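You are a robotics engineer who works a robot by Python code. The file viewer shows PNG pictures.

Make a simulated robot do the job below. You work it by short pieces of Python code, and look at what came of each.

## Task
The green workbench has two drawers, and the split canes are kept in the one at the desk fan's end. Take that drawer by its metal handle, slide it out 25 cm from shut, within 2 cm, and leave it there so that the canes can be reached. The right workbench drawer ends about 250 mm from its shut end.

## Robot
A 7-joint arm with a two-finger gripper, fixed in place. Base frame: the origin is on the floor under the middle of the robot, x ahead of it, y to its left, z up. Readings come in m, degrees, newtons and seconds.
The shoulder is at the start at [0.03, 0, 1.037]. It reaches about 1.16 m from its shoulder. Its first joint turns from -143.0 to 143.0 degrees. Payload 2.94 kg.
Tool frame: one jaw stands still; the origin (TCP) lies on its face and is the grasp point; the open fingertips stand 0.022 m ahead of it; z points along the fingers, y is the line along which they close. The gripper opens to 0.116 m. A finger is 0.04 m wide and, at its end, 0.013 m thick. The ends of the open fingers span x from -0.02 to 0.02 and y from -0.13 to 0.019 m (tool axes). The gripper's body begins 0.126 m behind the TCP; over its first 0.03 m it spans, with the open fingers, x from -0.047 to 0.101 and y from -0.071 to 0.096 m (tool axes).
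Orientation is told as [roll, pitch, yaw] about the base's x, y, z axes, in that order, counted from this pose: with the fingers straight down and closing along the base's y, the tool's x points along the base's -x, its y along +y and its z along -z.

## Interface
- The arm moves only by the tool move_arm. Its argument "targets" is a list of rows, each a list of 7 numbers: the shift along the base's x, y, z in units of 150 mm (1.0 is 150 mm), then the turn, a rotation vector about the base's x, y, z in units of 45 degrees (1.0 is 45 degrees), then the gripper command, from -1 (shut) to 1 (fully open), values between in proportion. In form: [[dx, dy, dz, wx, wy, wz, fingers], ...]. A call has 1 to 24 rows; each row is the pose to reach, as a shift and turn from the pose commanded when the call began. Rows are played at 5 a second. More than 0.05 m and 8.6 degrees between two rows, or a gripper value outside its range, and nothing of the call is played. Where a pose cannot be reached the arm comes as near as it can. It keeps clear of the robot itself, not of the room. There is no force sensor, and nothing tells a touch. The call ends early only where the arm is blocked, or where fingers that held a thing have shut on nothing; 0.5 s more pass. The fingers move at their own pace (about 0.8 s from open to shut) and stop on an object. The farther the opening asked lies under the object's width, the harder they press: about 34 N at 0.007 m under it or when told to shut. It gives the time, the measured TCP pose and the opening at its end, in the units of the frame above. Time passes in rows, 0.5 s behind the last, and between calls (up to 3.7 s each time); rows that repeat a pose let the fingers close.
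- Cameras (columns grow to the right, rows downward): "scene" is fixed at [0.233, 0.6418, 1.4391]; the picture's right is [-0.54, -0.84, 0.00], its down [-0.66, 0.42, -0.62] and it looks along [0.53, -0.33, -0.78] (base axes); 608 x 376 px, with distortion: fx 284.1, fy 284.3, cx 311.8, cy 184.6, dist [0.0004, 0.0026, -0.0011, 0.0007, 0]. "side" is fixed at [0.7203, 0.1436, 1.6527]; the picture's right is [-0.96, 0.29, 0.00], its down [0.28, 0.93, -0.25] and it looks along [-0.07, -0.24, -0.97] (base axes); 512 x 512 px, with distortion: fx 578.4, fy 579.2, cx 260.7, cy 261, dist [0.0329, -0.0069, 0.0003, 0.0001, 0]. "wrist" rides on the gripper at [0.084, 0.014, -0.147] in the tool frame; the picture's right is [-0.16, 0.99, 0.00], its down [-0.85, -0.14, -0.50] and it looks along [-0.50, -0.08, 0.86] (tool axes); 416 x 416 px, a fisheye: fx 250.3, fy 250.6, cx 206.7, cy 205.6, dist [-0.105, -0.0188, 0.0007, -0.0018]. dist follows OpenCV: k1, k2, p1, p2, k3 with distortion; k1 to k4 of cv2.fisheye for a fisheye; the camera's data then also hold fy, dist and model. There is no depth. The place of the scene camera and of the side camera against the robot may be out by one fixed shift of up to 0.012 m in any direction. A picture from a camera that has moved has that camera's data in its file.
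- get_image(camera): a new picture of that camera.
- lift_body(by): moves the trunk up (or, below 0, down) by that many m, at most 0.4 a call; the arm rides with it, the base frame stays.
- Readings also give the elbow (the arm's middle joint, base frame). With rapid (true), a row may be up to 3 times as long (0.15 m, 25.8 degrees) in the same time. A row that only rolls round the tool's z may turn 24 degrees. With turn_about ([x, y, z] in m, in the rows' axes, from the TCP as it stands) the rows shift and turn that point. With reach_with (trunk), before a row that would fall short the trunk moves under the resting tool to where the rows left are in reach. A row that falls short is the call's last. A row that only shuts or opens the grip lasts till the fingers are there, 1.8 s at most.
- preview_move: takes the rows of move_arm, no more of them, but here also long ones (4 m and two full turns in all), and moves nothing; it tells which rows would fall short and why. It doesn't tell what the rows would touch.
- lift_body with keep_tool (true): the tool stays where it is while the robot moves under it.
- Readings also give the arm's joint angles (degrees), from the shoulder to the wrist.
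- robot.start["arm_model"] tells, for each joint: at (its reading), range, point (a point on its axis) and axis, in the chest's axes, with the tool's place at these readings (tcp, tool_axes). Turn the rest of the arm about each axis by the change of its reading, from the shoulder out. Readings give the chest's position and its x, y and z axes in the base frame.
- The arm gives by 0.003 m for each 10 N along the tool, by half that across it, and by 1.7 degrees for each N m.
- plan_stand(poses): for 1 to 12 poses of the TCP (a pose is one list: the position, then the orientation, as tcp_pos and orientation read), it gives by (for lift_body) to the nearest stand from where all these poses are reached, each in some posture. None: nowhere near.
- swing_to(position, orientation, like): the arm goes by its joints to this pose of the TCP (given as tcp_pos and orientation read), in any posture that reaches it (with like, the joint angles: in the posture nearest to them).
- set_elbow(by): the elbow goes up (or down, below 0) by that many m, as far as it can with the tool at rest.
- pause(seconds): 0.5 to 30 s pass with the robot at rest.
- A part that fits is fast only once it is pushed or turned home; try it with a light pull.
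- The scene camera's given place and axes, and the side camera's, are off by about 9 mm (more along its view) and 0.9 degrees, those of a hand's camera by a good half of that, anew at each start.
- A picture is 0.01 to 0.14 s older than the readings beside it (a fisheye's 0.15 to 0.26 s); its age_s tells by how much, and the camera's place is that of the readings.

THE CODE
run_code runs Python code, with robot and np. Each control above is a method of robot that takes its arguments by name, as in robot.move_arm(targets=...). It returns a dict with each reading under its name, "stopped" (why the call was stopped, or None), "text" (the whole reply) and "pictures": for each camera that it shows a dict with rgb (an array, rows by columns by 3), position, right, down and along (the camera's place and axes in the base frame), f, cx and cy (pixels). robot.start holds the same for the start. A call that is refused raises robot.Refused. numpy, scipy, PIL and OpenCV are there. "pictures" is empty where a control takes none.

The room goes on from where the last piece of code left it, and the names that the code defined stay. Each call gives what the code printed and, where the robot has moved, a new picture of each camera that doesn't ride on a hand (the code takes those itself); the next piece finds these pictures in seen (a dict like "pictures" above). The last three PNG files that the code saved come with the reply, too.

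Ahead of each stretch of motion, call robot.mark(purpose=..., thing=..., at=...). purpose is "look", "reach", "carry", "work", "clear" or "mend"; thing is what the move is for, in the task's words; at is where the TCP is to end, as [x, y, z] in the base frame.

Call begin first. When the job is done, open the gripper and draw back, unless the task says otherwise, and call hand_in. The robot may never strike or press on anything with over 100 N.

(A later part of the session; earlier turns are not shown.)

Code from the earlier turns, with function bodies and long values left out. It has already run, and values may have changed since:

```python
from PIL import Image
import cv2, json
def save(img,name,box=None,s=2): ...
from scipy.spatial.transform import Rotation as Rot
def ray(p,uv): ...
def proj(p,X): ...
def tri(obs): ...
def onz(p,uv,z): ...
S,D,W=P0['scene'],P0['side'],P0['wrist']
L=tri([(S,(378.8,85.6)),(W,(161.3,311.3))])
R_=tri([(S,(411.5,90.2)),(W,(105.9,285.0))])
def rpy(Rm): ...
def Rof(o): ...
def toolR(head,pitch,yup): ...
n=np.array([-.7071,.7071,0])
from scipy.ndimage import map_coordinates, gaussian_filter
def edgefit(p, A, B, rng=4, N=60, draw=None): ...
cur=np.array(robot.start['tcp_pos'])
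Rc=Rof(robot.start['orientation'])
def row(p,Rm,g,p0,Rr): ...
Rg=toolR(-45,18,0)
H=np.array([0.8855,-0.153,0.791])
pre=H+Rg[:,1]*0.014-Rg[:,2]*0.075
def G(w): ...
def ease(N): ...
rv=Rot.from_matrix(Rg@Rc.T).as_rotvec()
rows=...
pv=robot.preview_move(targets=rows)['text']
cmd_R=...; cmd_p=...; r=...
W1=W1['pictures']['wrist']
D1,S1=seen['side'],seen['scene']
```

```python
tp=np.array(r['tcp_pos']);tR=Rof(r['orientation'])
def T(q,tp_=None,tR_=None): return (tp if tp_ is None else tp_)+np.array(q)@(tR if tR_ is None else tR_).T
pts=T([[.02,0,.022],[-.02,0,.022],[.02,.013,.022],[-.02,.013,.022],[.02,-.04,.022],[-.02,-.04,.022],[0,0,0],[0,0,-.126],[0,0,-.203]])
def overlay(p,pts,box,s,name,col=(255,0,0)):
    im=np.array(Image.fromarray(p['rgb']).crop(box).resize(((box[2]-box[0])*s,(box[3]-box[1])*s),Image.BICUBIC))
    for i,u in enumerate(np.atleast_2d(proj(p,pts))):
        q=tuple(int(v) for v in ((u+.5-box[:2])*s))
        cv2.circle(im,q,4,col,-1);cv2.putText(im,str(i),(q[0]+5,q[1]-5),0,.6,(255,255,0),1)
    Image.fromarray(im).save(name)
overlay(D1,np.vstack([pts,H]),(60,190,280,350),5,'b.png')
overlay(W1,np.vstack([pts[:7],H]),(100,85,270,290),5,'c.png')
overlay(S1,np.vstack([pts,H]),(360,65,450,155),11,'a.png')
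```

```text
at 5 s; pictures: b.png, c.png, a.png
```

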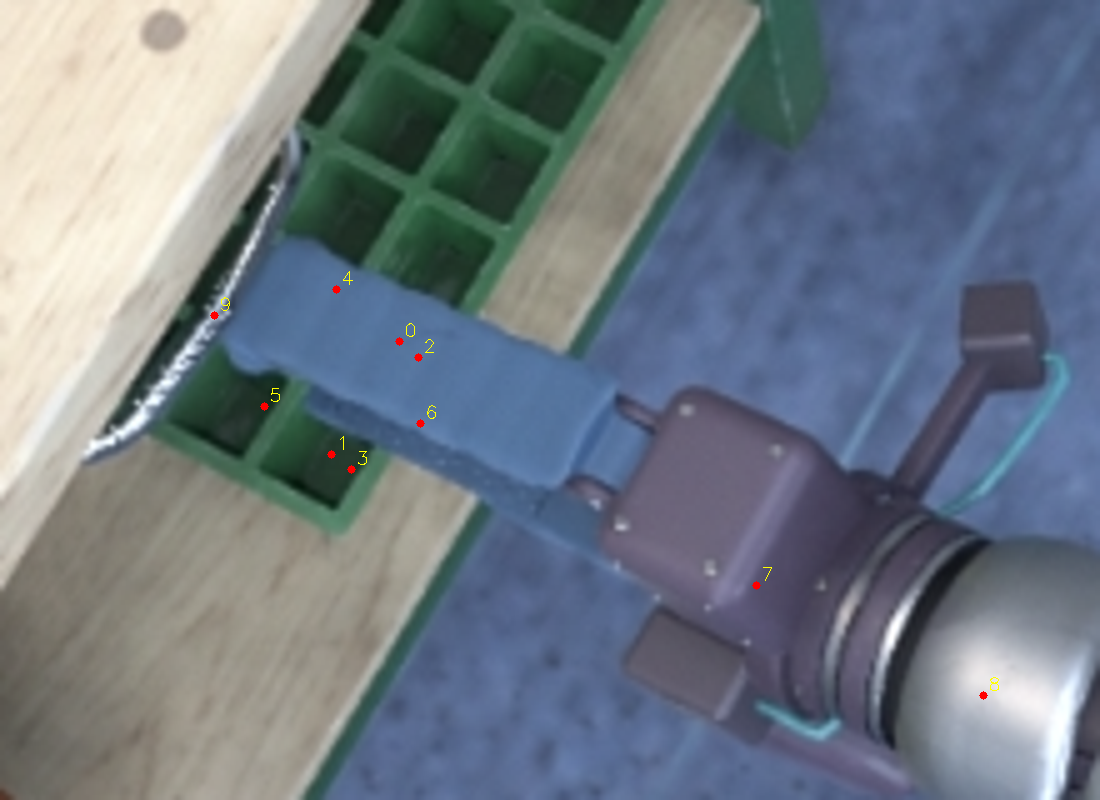

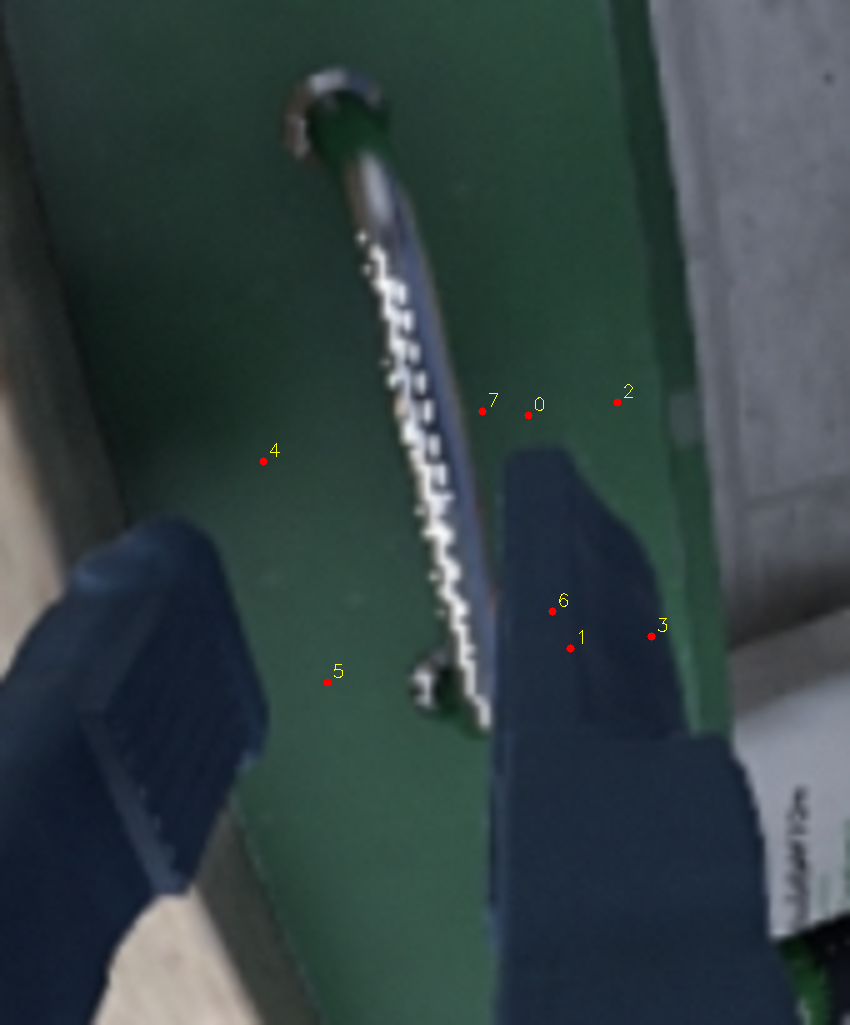

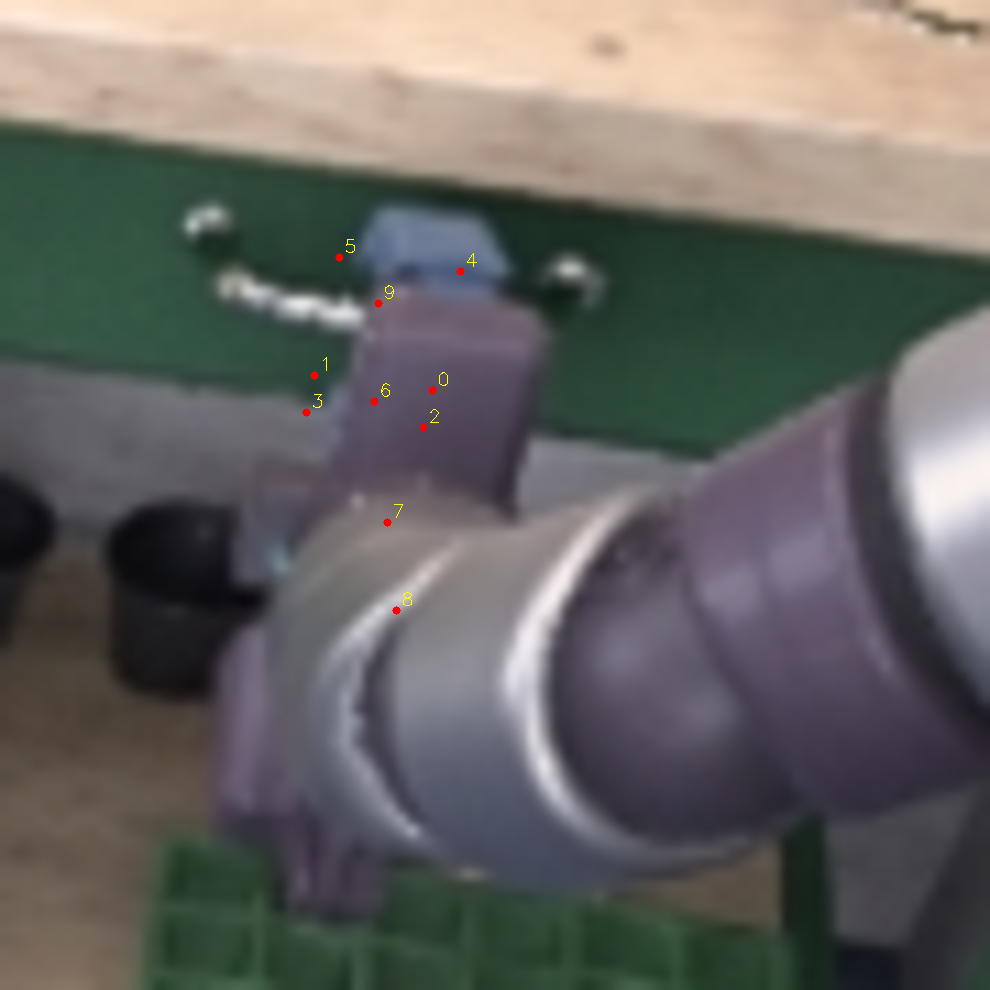

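```python
def tile(items,name,s=12,h=16):
    ims=[]
    for p,(u,v) in items:
        u,v=int(round(u)),int(round(v))
        im=np.array(Image.fromarray(p['rgb']).crop((u-h,v-h,u+h+1,v+h+1)).resize(((2*h+1)*s,)*2,Image.BICUBIC))
        im=np.clip(255*(im/255.)**.75,0,255).astype(np.uint8)
        c=h*s+s//2
        cv2.circle(im,(c,c),3,(255,0,0),-1);cv2.putText(im,f'{u},{v}',(4,16),0,.55,(255,255,0),1)
        ims.append(im)
    while len(ims)%4: ims.append(ims[0]*0)
    Image.fromarray(np.vstack([np.hstack(ims[i:i+4]) for i in range(0,len(ims),4)])).save(name)
tile([(S,(371,165.5)),(D,(127.5,296)),(W,(162,192)),(W1,(392,124.5)),
      (S,(375,141)),(D,(92,196)),(W,(137.5,233.5)),(W1,(335,106)),
      (S,(432,175)),(D,(196.5,181.5)),(W,(92,152)),(W,(105,324))],'a.png',10)
tile([(S1,(418,59)),(D,(57,169)),(W,(94,335)),(S1,(526,88)),
      (S,(431,189)),(D,(212,192)),(W,(97,138)),(D,(243,3)),
      (D1,(121,270)),(W1,(201,175)),(W,(201,175)),(D1,(118,238))],'b.png',10)
```

```text
at 5 s; pictures: a.png, b.png
```

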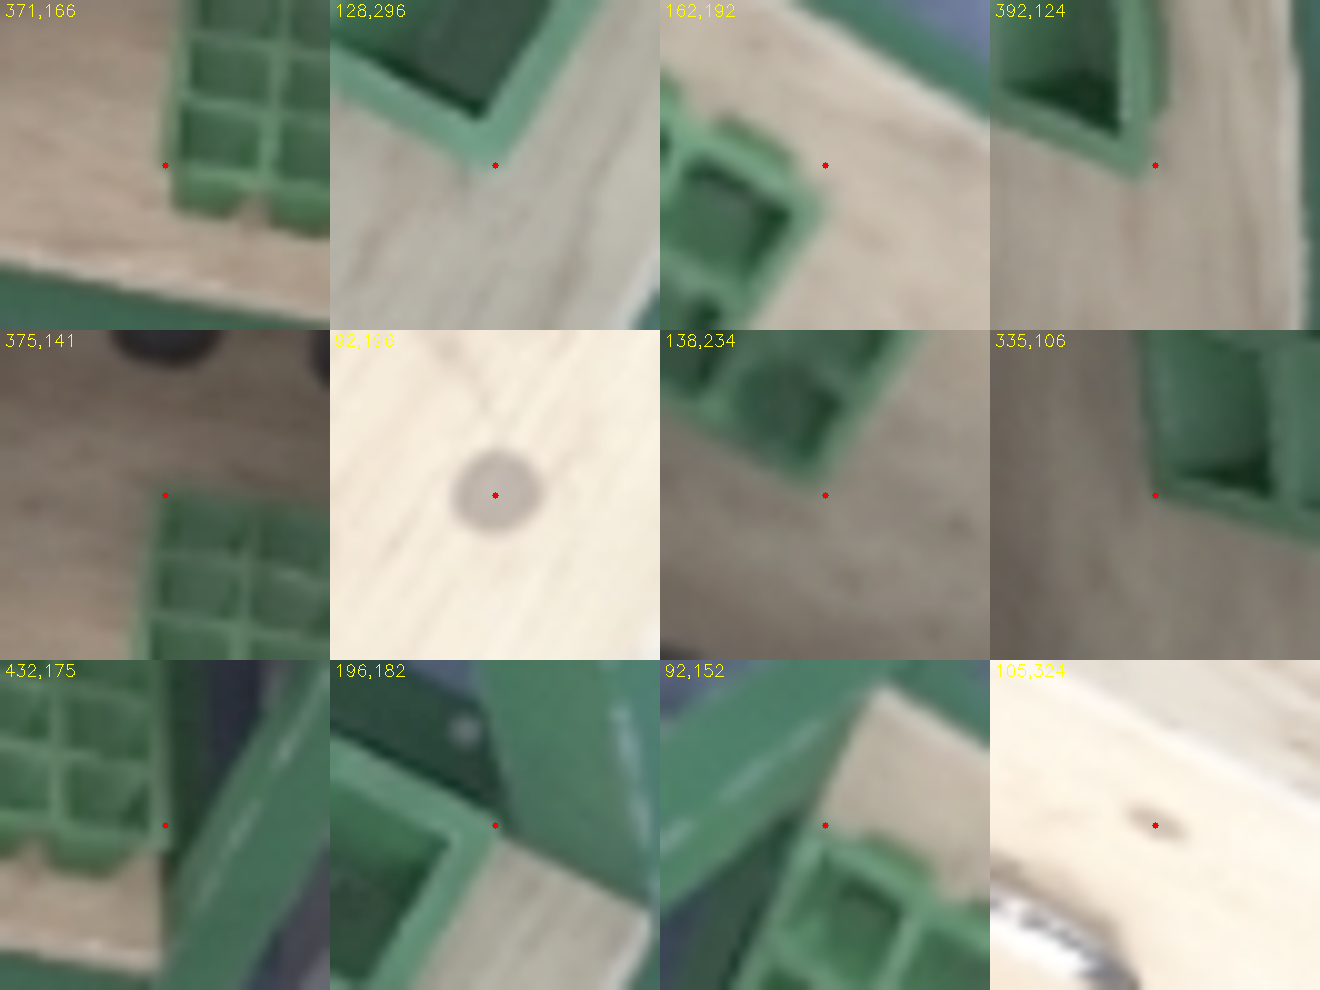

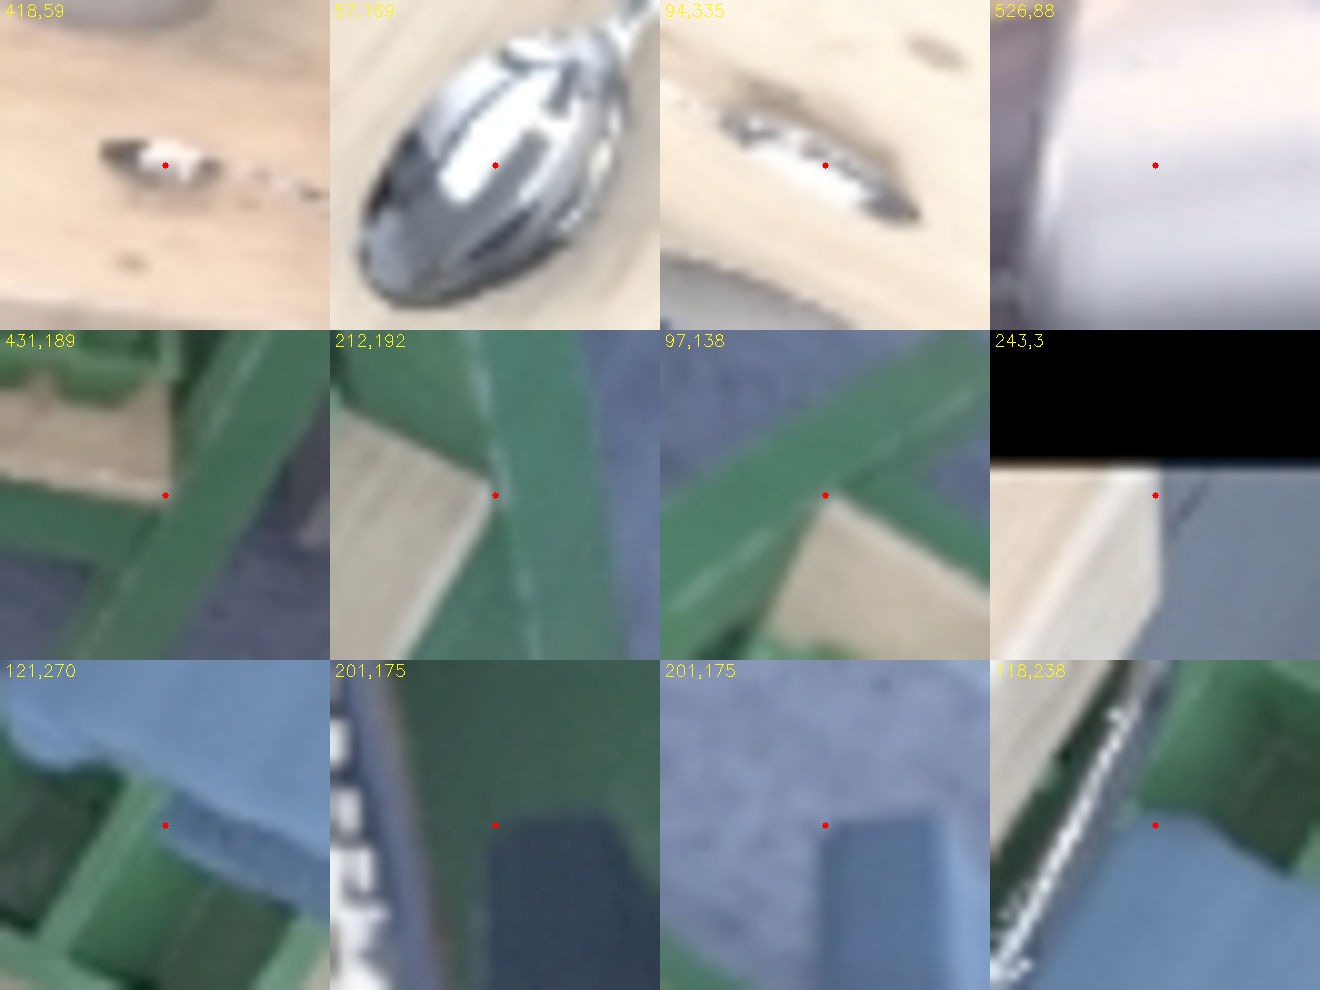

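```python
from scipy.optimize import least_squares
cams={'S':(S,0),'D':(D,1),'W':(W,2),'W1':(W1,2)}
def adj(p,d):
    M=np.stack([p['right'],p['down'],p['along']],1)
    M2=M@Rot.from_rotvec(d[3:]).as_matrix()
    q=dict(p);q['position']=p['position']+M@d[:3];q['right'],q['down'],q['along']=M2.T;return q
obs={'trayFL':{'S':(370.5,166.5),'D':(127.5,297),'W':(162,196),'W1':(390.6,126)},
 'trayBL':{'S':(374.5,139.5),'W':(136.5,233.7),'W1':(334.7,106.3)},
 'trayFR':{'S':(432.4,177.5),'D':(196.5,182.5),'W':(91,151.5)},
 'knot':{'S':(414.5,68.7),'D':(92.2,195.7),'W':(105,323.7)},
 'spoontip':{'S':(411.3,57.7),'D':(45.3,181.5),'W':(103.7,340)},
 'shelf':{'S':(431.6,189.5),'D':(212,191),'W':(97.2,137.3)}}
def cpts(p,A,B,rng=3):
    nn,_,_,_,e=edgefit(p,A,B,rng);d=ray(p,e);d-=np.outer(d@nn,nn);return proj(p,p['position']+d)
lines={'toplow':{'D':cpts(D,(3,397),(200,86)),'S':cpts(S,(165,49),(410,82)),'W':cpts(W,(73,278),(195,333))},
 'shelf':{'S':cpts(S,(210,149),(428,190)),'W':np.vstack([cpts(W,(100,139),(196,200))[0],cpts(W,(243,228),(316,274))[1]]),'D':cpts(D,(28,506),(208,197))}}
feet={'R':{'S':(411.5,90.2),'W':(105.9,285.0),'W1':(166.8,107.7)},'L':{'S':(378.8,85.6),'W':(161.3,311.3),'W1':(188,221.7)}}
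def solve(extra=None):
    names=list(obs)
    x0=np.r_[np.zeros(18),np.radians(45),0.76,0.52,0.805,0.064,0.03,0.017,0.717,0.86,0.77,0.22,np.concatenate([tri([(cams[c][0],uv) for c,uv in obs[k].items()])[0] for k in names])]
    def f(x):
        C={c:adj(p,x[6*i:6*i+6]) for c,(p,i) in cams.items()}
        th,u,v,z,hw,so,tw=x[18:25]
        t=np.array([np.cos(th),np.sin(th),0]);m=np.array([np.sin(th),-np.cos(th),0]);up=np.array([0,0,1.])
        res=[x[0:3]/[.007,.007,.009],x[3:6]/np.radians(.6),x[6:9]/[.007,.007,.009],x[9:12]/np.radians(.6),x[12:15]/[.003,.003,.004],x[15:18]/np.radians(.35)]
        for i,k in enumerate(names):
            for c,uv in obs[k].items(): res.append((proj(C[c],x[29+3*i:32+3*i])-uv)/.5)
        for k,sg in (('R',-1),('L',1)):
            for c,uv in feet[k].items(): res.append((proj(C[c],m*u+t*(v+sg*hw)+up*z)-uv)/.5)
        def lres(c,uv,uu,zz):
            P=m*uu+up*zz;nn=np.cross(t,P-C[c]['position']);nn/=np.linalg.norm(nn);return np.atleast_1d(ray(C[c],uv)@nn*C[c]['f'])
        for i,k in enumerate(lines):
            for c,uv in lines[k].items(): res.append(lres(c,uv,*x[25+2*i:27+2*i])/.4)
        for c,uv in {'S':(394.1,93.7),'W':(140,288.7),'D':(103,254.5),'W1':(186,167)}.items(): res.append(lres(c,uv,u-so,z)/.6)
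        res.append((proj(C['W1'],T([tw,0,.022]))-(200.5,174.7))/1.5)
        res.append((proj(C['D'],T([-tw,0,.022]))-(120,269.5))/1.5)
        res.append([(tw-.017)/.003])
        if extra: res+=extra(C,x,lres)
        return np.concatenate(res)
    s=least_squares(f,x0,x_scale=.01,loss='soft_l1')
    sd=np.sqrt(np.diag(np.linalg.inv(s.jac.T@s.jac)))
    return s,sd
s,sd=solve();x=s.x
print(s.cost,len(s.fun));print(s.fun.round(1))
for i in range(3):print(x[6*i:6*i+3],np.degrees(x[6*i+3:6*i+6]))
print('th',np.degrees(x[18]),np.degrees(sd[18]));print(x[19:29]);print(sd[19:29])
th=x[18];t=np.array([np.cos(th),np.sin(th),0]);m=np.array([np.sin(th),-np.cos(th),0])
H2=m*(x[19]-x[23])+t*x[20]+[0,0,x[21]];print(H2,(H2-tp)@tR)
```

```text
14.350012087856927 89
[-0.1 -0.2 -1.4 -0.6 -0.1 -1.7 -0.1  1.1  0.5 -0.6  0.8 -0.1  0.2 -1.1
  1.4 -0.2  2.2 -0.2 -0.2 -0.3 -0.1 -0.6  0.9  0.2  0.6 -0.2  0.2  0.4
 -0.   0.3  0.   0.1 -0.3 -0.1 -0.   0.1 -0.3 -0.2  0.   0.1  0.  -0.4
  0.5 -0.   0.2 -0.2 -0.1  0.6 -0.8 -0.   0.2  0.6  0.2  0.3 -0.6  1.2
  0.1  0.  -0.3 -0.5 -1.4  0.5 -0.3 -0.   0.   0.1  4.6 -0.4 -0.   0.
  0.1  0.4 -0.1 -0.2 -0.5  0.4 -0.2  0.4 -0.   0.  -0.3 -0.6  0.3  0.2
  0.7 -0.1  0.7  0.3  0. ]
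[-0.0005 -0.0015 -0.013 ] [-0.35   -0.0713 -1.0228]
[-0.0004  0.0078  0.0049] [-0.3539  0.483  -0.0393]
[ 0.0006 -0.0032  0.0056] [-0.0707  0.7807 -0.0706]
th 44.99053256778168 0.25386741681544983
[0.7558 0.5227 0.7999 0.0646 0.0423 0.0171 0.7017 0.8645 0.7611 0.224 ]
[0.0037 0.0034 0.0013 0.0008 0.0019 0.0014 0.0036 0.0022 0.0067 0.0114]
[ 0.8741 -0.1351  0.7999] [-0.0037 -0.0143  0.0546]
at 5 s; pictures: none, as the robot has not moved
```

```python
goal=H2+Rg[:,1]*0.007+Rg[:,2]*0.002
sh=goal-tp; sl=sh@Rg; print(sl)
rows=[row(cmd_p+Rg@(sl*[s_,s_**2,s_]),Rg,G(0.04-0.011*s_),cmd_p,cmd_R) for s_ in ease(6)]
robot.mark(purpose='reach',thing='metal handle of the right workbench drawer',at=goal.tolist())
r2=robot.move_arm(targets=rows);print(r2['text']);cmd_p=cmd_p+sh
print(goal)
W2=robot.get_image(camera='wrist')['pictures']['wrist']
D2=robot.get_image(camera='side')['pictures']['side']
tp2,tR2=np.array(r2['tcp_pos']),Rof(r2['orientation'])
FR=m*x[19]+t*(x[20]-x[22])+[0,0,x[21]];FL=FR+t*2*x[22]
overlay(adj(W2,x[12:18]),np.vstack([H2,FR,FL,tp2]),(80,70,290,300),5,'c.png')
overlay(adj(D2,x[6:12]),np.vstack([H2,tp2]),(60,190,220,330),6,'b.png')
```

```text
[-0.0039 -0.0072  0.0566]
time_s: 6.3
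tcp_pos: [0.8721, -0.1371, 0.7914]
orientation: [-71.9, 0.1, 45.1]
width: 0.0287
joint angles: [6.2, 35.7, -9.5, 6.8, -103.2, 19.2, 40.4]
elbow: [0.4993, 0.0457, 1.0412]
joints allow a turn about the tool's z of: [140.0, -210.0]
trunk travel left (down, up): [-0.215, 0.275]
chest position: [0.0026, 0.0012, 1.1222]
chest axes: [[1.0, 0.0001, -0.0025], [-0.0001, 1.0, -0.0001], [0.0025, 0.0001, 1.0]]
[ 0.8739 -0.1349  0.7926]
at 6 s; pictures: scene, side, c.png, b.png
```

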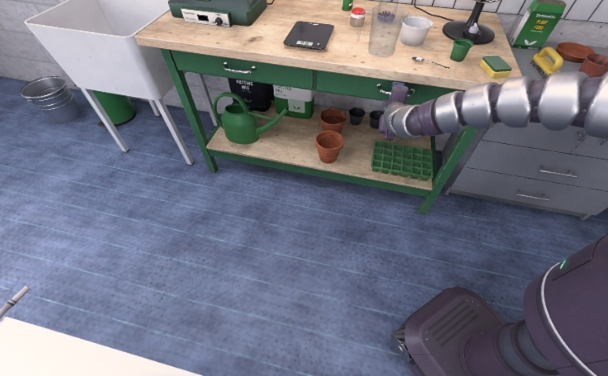

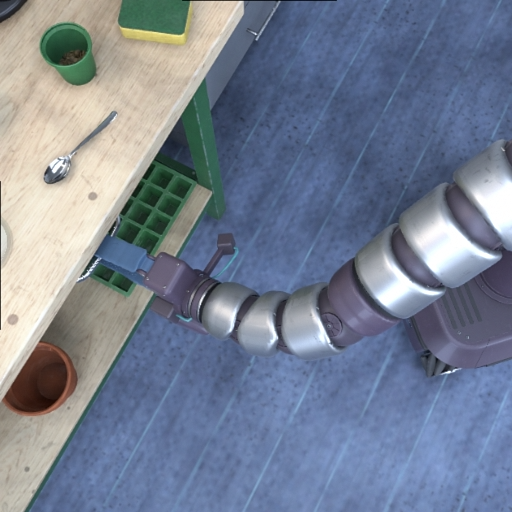

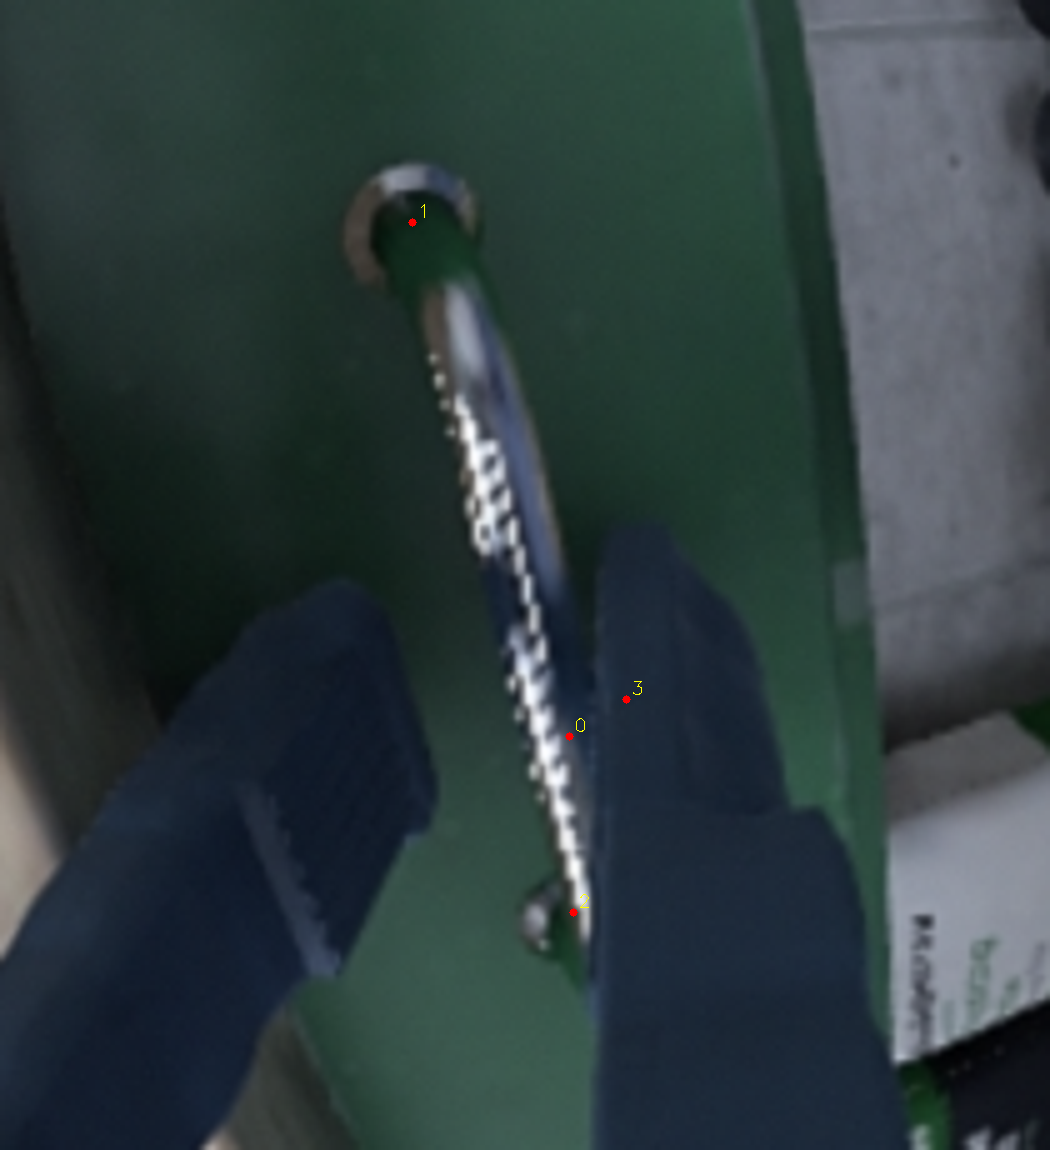

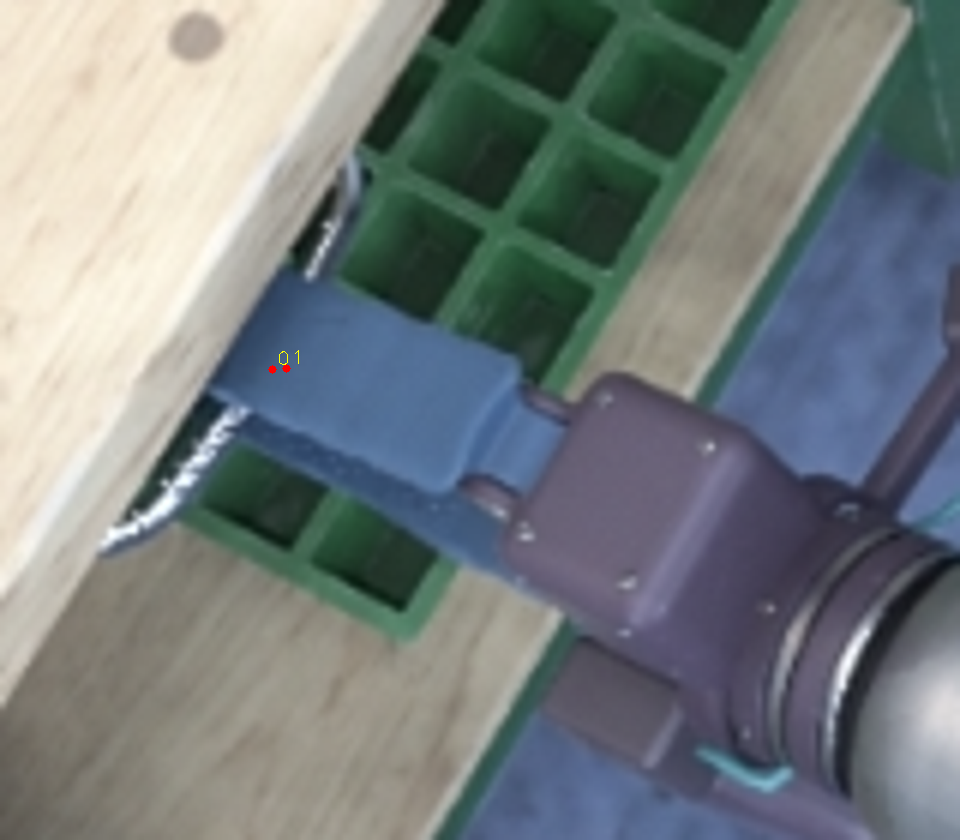

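```python
robot.mark(purpose='reach',thing='metal handle of the right workbench drawer',at=(tp2+[0,0,.002]).tolist())
p1=cmd_p+np.array([0,0,.002])
r3=robot.move_arm(targets=[row(p1,Rg,-1,cmd_p,cmd_R)]*2);cmd_p=p1;print(r3['text'])
W3=robot.get_image(camera='wrist')['pictures']['wrist']
save(W3['rgb'],'b.png',(80,70,290,300),4)
if 0.005<r3['width']<0.018 and not r3['stopped']:
    tp3=np.array(r3['tcp_pos'])
    robot.mark(purpose='work',thing='right workbench drawer with the split canes',at=(tp3-m*0.251).tolist())
    rows=[row(cmd_p-m*0.251*s_,Rg,-1,cmd_p,cmd_R) for s_ in ease(20)]
    r4=robot.move_arm(targets=rows);print(r4['text'])
    if not r4['stopped']: cmd_p=cmd_p-m*0.251
    tp4=np.array(r4['tcp_pos']);print('pulled',(tp3-tp4)@m,(tp3-tp4)@t)
    W4=robot.get_image(camera='wrist')['pictures']['wrist']
    save(W4['rgb'],'c.png',(80,70,290,300),4)
```

```text
time_s: 6.8
tcp_pos: [0.873, -0.1371, 0.7947]
orientation: [-71.9, -0.2, 45.1]
width: 0.0103
joint angles: [6.1, 35.7, -9.4, 6.7, -102.9, 19.1, 40.2]
elbow: [0.4969, 0.0484, 1.044]
joints allow a turn about the tool's z of: [140.0, -210.0]
trunk travel left (down, up): [-0.215, 0.275]
chest position: [0.0028, 0.0012, 1.1222]
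chest axes: [[1.0, 0.0001, -0.0027], [-0.0001, 1.0, -0.0001], [0.0027, 0.0001, 1.0]]
time_s: 11.2
tcp_pos: [0.697, 0.0395, 0.7924]
orientation: [-71.9, -0.4, 45.0]
width: 0.0103
joint angles: [-1.0, 30.4, -23.8, 16.5, -80.2, 25.2, 66.7]
elbow: [0.4059, 0.2077, 1.1006]
joints allow a turn about the tool's z of: [120.0, -240.0]
trunk travel left (down, up): [-0.215, 0.275]
chest position: [0.0031, 0.0003, 1.1204]
chest axes: [[1.0, 0.0, -0.0026], [0.0, 1.0, -0.0004], [0.0026, 0.0004, 1.0]]
pulled 0.2493259177471242 -0.0003830659920606759
at 11 s; pictures: scene, side, b.png, c.png
```

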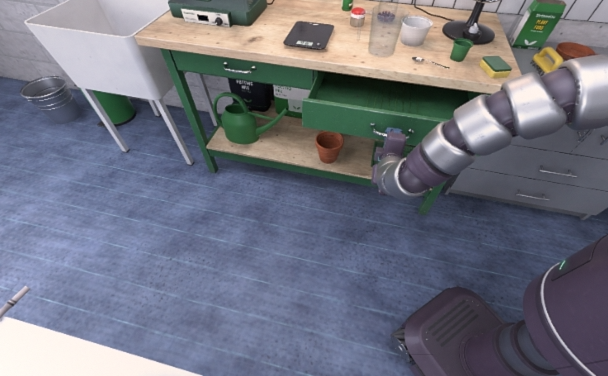

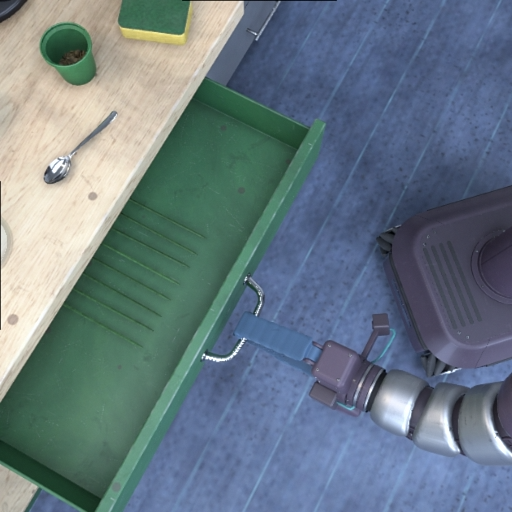

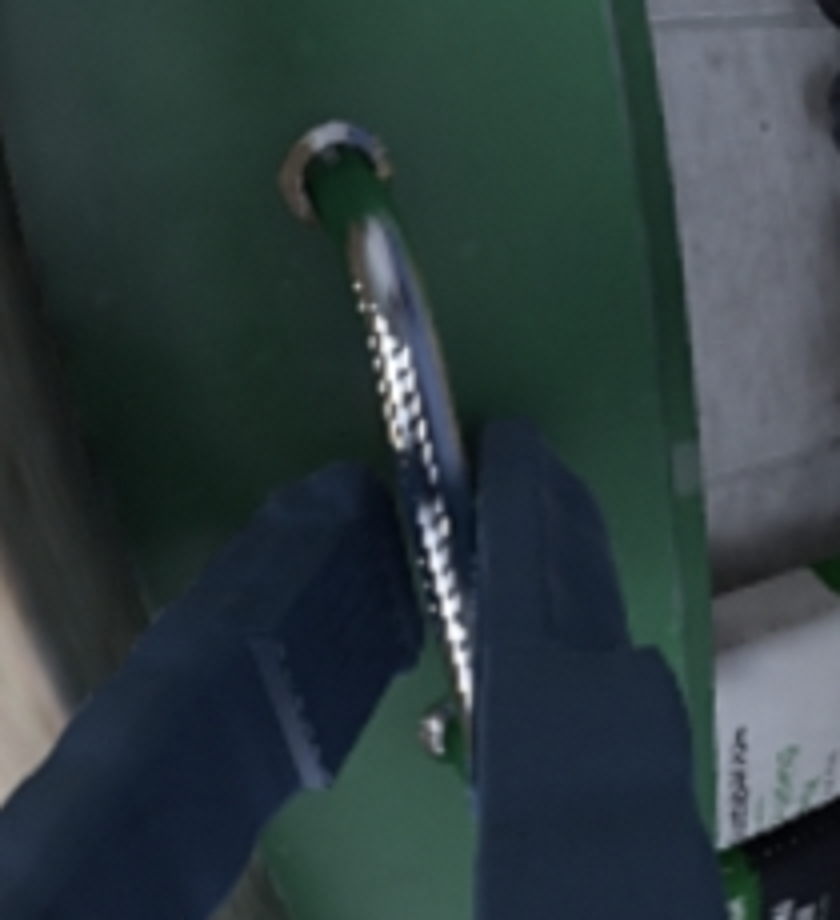

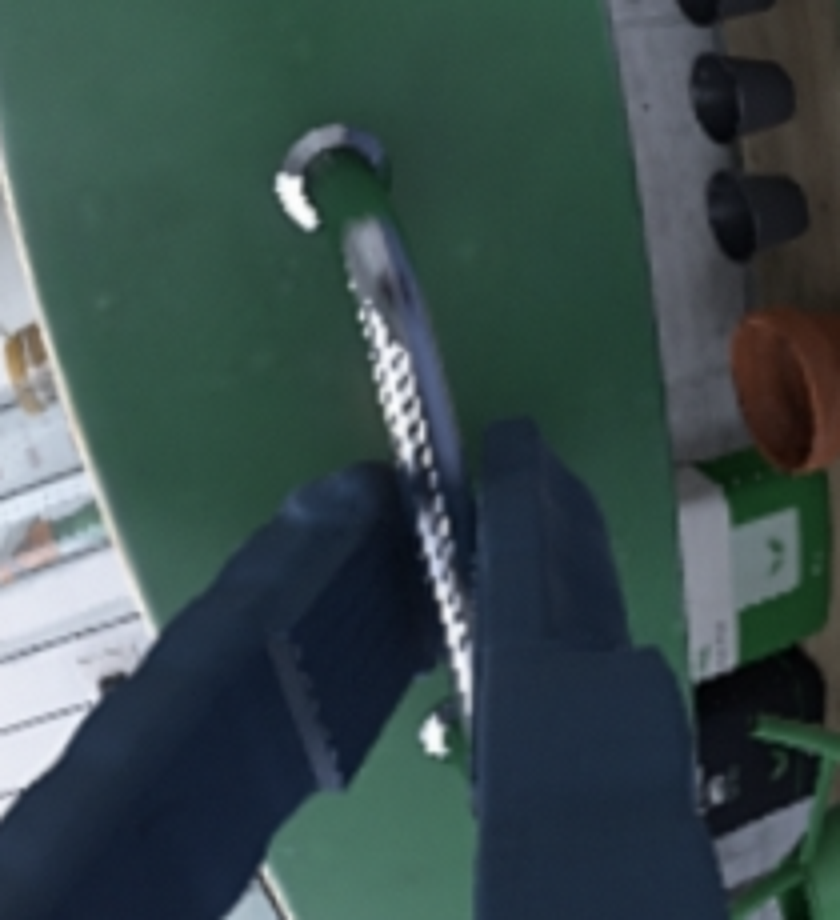

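```python
dn=Rg[:,1]*0.003
back=-m*0.10+np.array([0,0,0.02])
rows=[row(cmd_p+dn*.5,Rg,G(.033),cmd_p,cmd_R),row(cmd_p+dn,Rg,G(.033),cmd_p,cmd_R)]
rows[0]=row(cmd_p,Rg,G(.033),cmd_p,cmd_R)
for s_ in ease(9):
    rows.append(row(cmd_p+dn+back*s_,Rg,min(1,G(.033+.083*np.clip((s_-.25)/.75,0,1))),cmd_p,cmd_R))
pv=robot.preview_move(targets=rows)['text'];print(pv)
if 'every row' in pv:
    robot.mark(purpose='clear',thing='metal handle of the right workbench drawer',at=(tp4+dn+back).tolist())
    r5=robot.move_arm(targets=rows);print(r5['text']);cmd_p=cmd_p+dn+back
    W5=robot.get_image(camera='wrist')['pictures']['wrist']
    D5=robot.get_image(camera='side')['pictures']['side']
    overlay(adj(W5,x[12:18]),np.vstack([H2,FR,FL])-m*.25,(0,0,416,416),2,'c.png')
    overlay(adj(D5,x[6:12]),np.vstack([H2-m*.23,H2-m*.25,H2-m*.27,FR-m*.25,FL-m*.25]),(170,250,330,390),6,'b.png')
```

```text
every row is in reach
time_s: 14.8
tcp_pos: [0.6251, 0.1115, 0.8119]
orientation: [-71.8, 0.3, 45.1]
width: 0.1154
joint angles: [-8.3, 28.9, -28.5, 17.4, -63.5, 26.1, 67.4]
elbow: [0.3438, 0.2754, 1.1201]
joints allow a turn about the tool's z of: [110.0, -240.0]
trunk travel left (down, up): [-0.215, 0.275]
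chest position: [0.0025, 0.0022, 1.1204]
chest axes: [[1.0, 0.0, -0.0018], [0.0, 1.0, -0.0012], [0.0018, 0.0012, 1.0]]
at 15 s; pictures: scene, side, c.png, b.png
```

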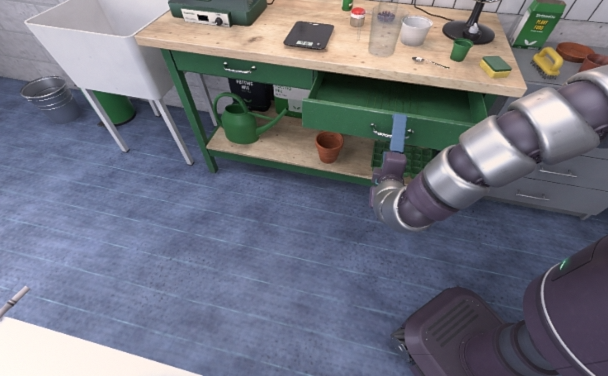

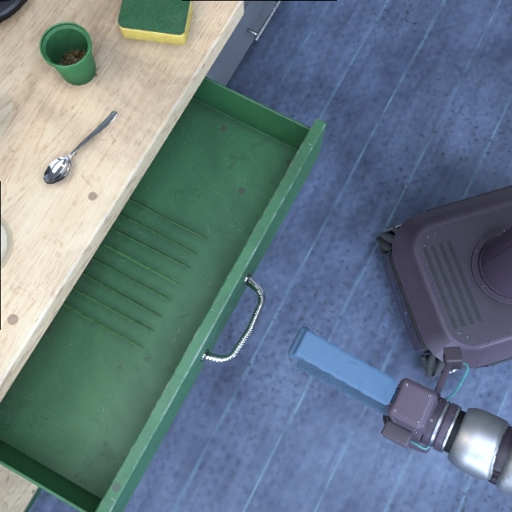

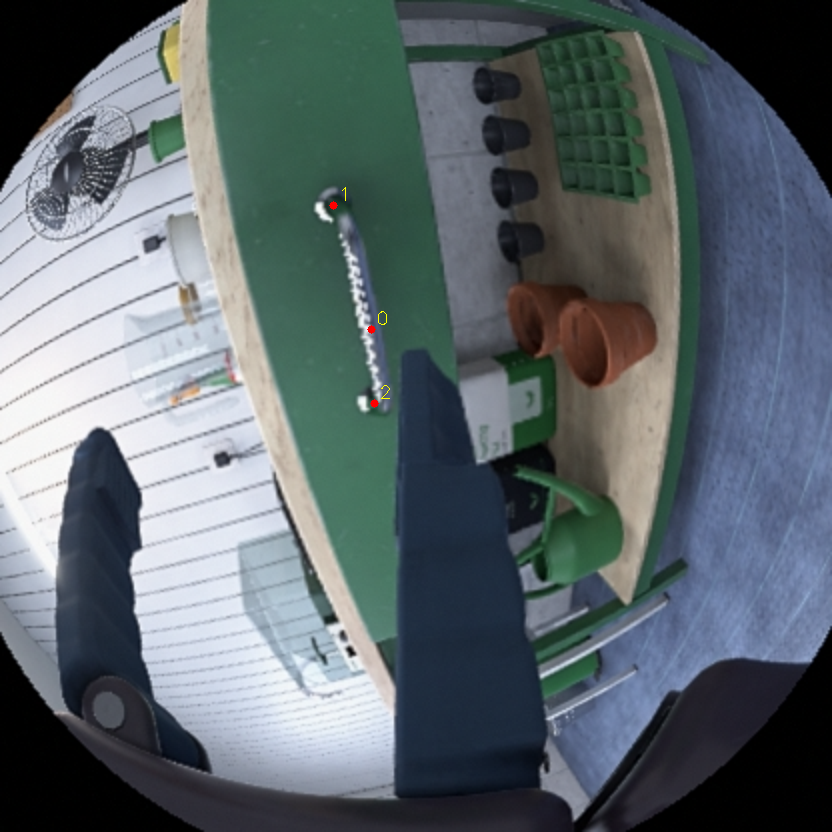

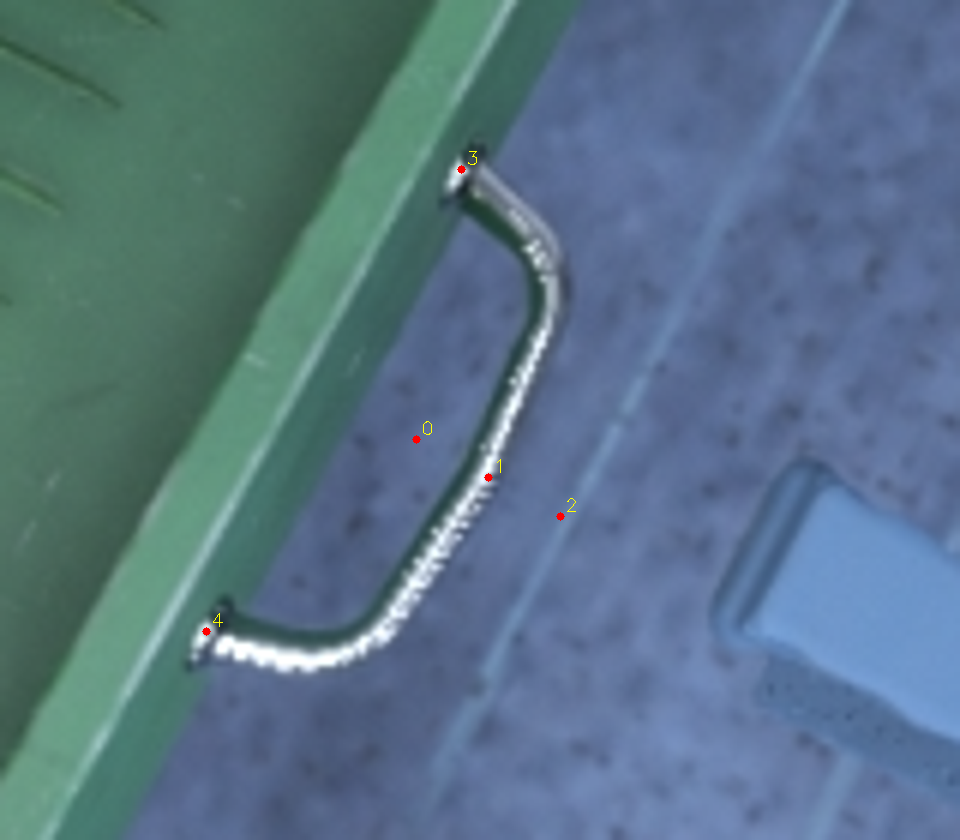

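Request:
hand_in()

```text
Handed in.
```

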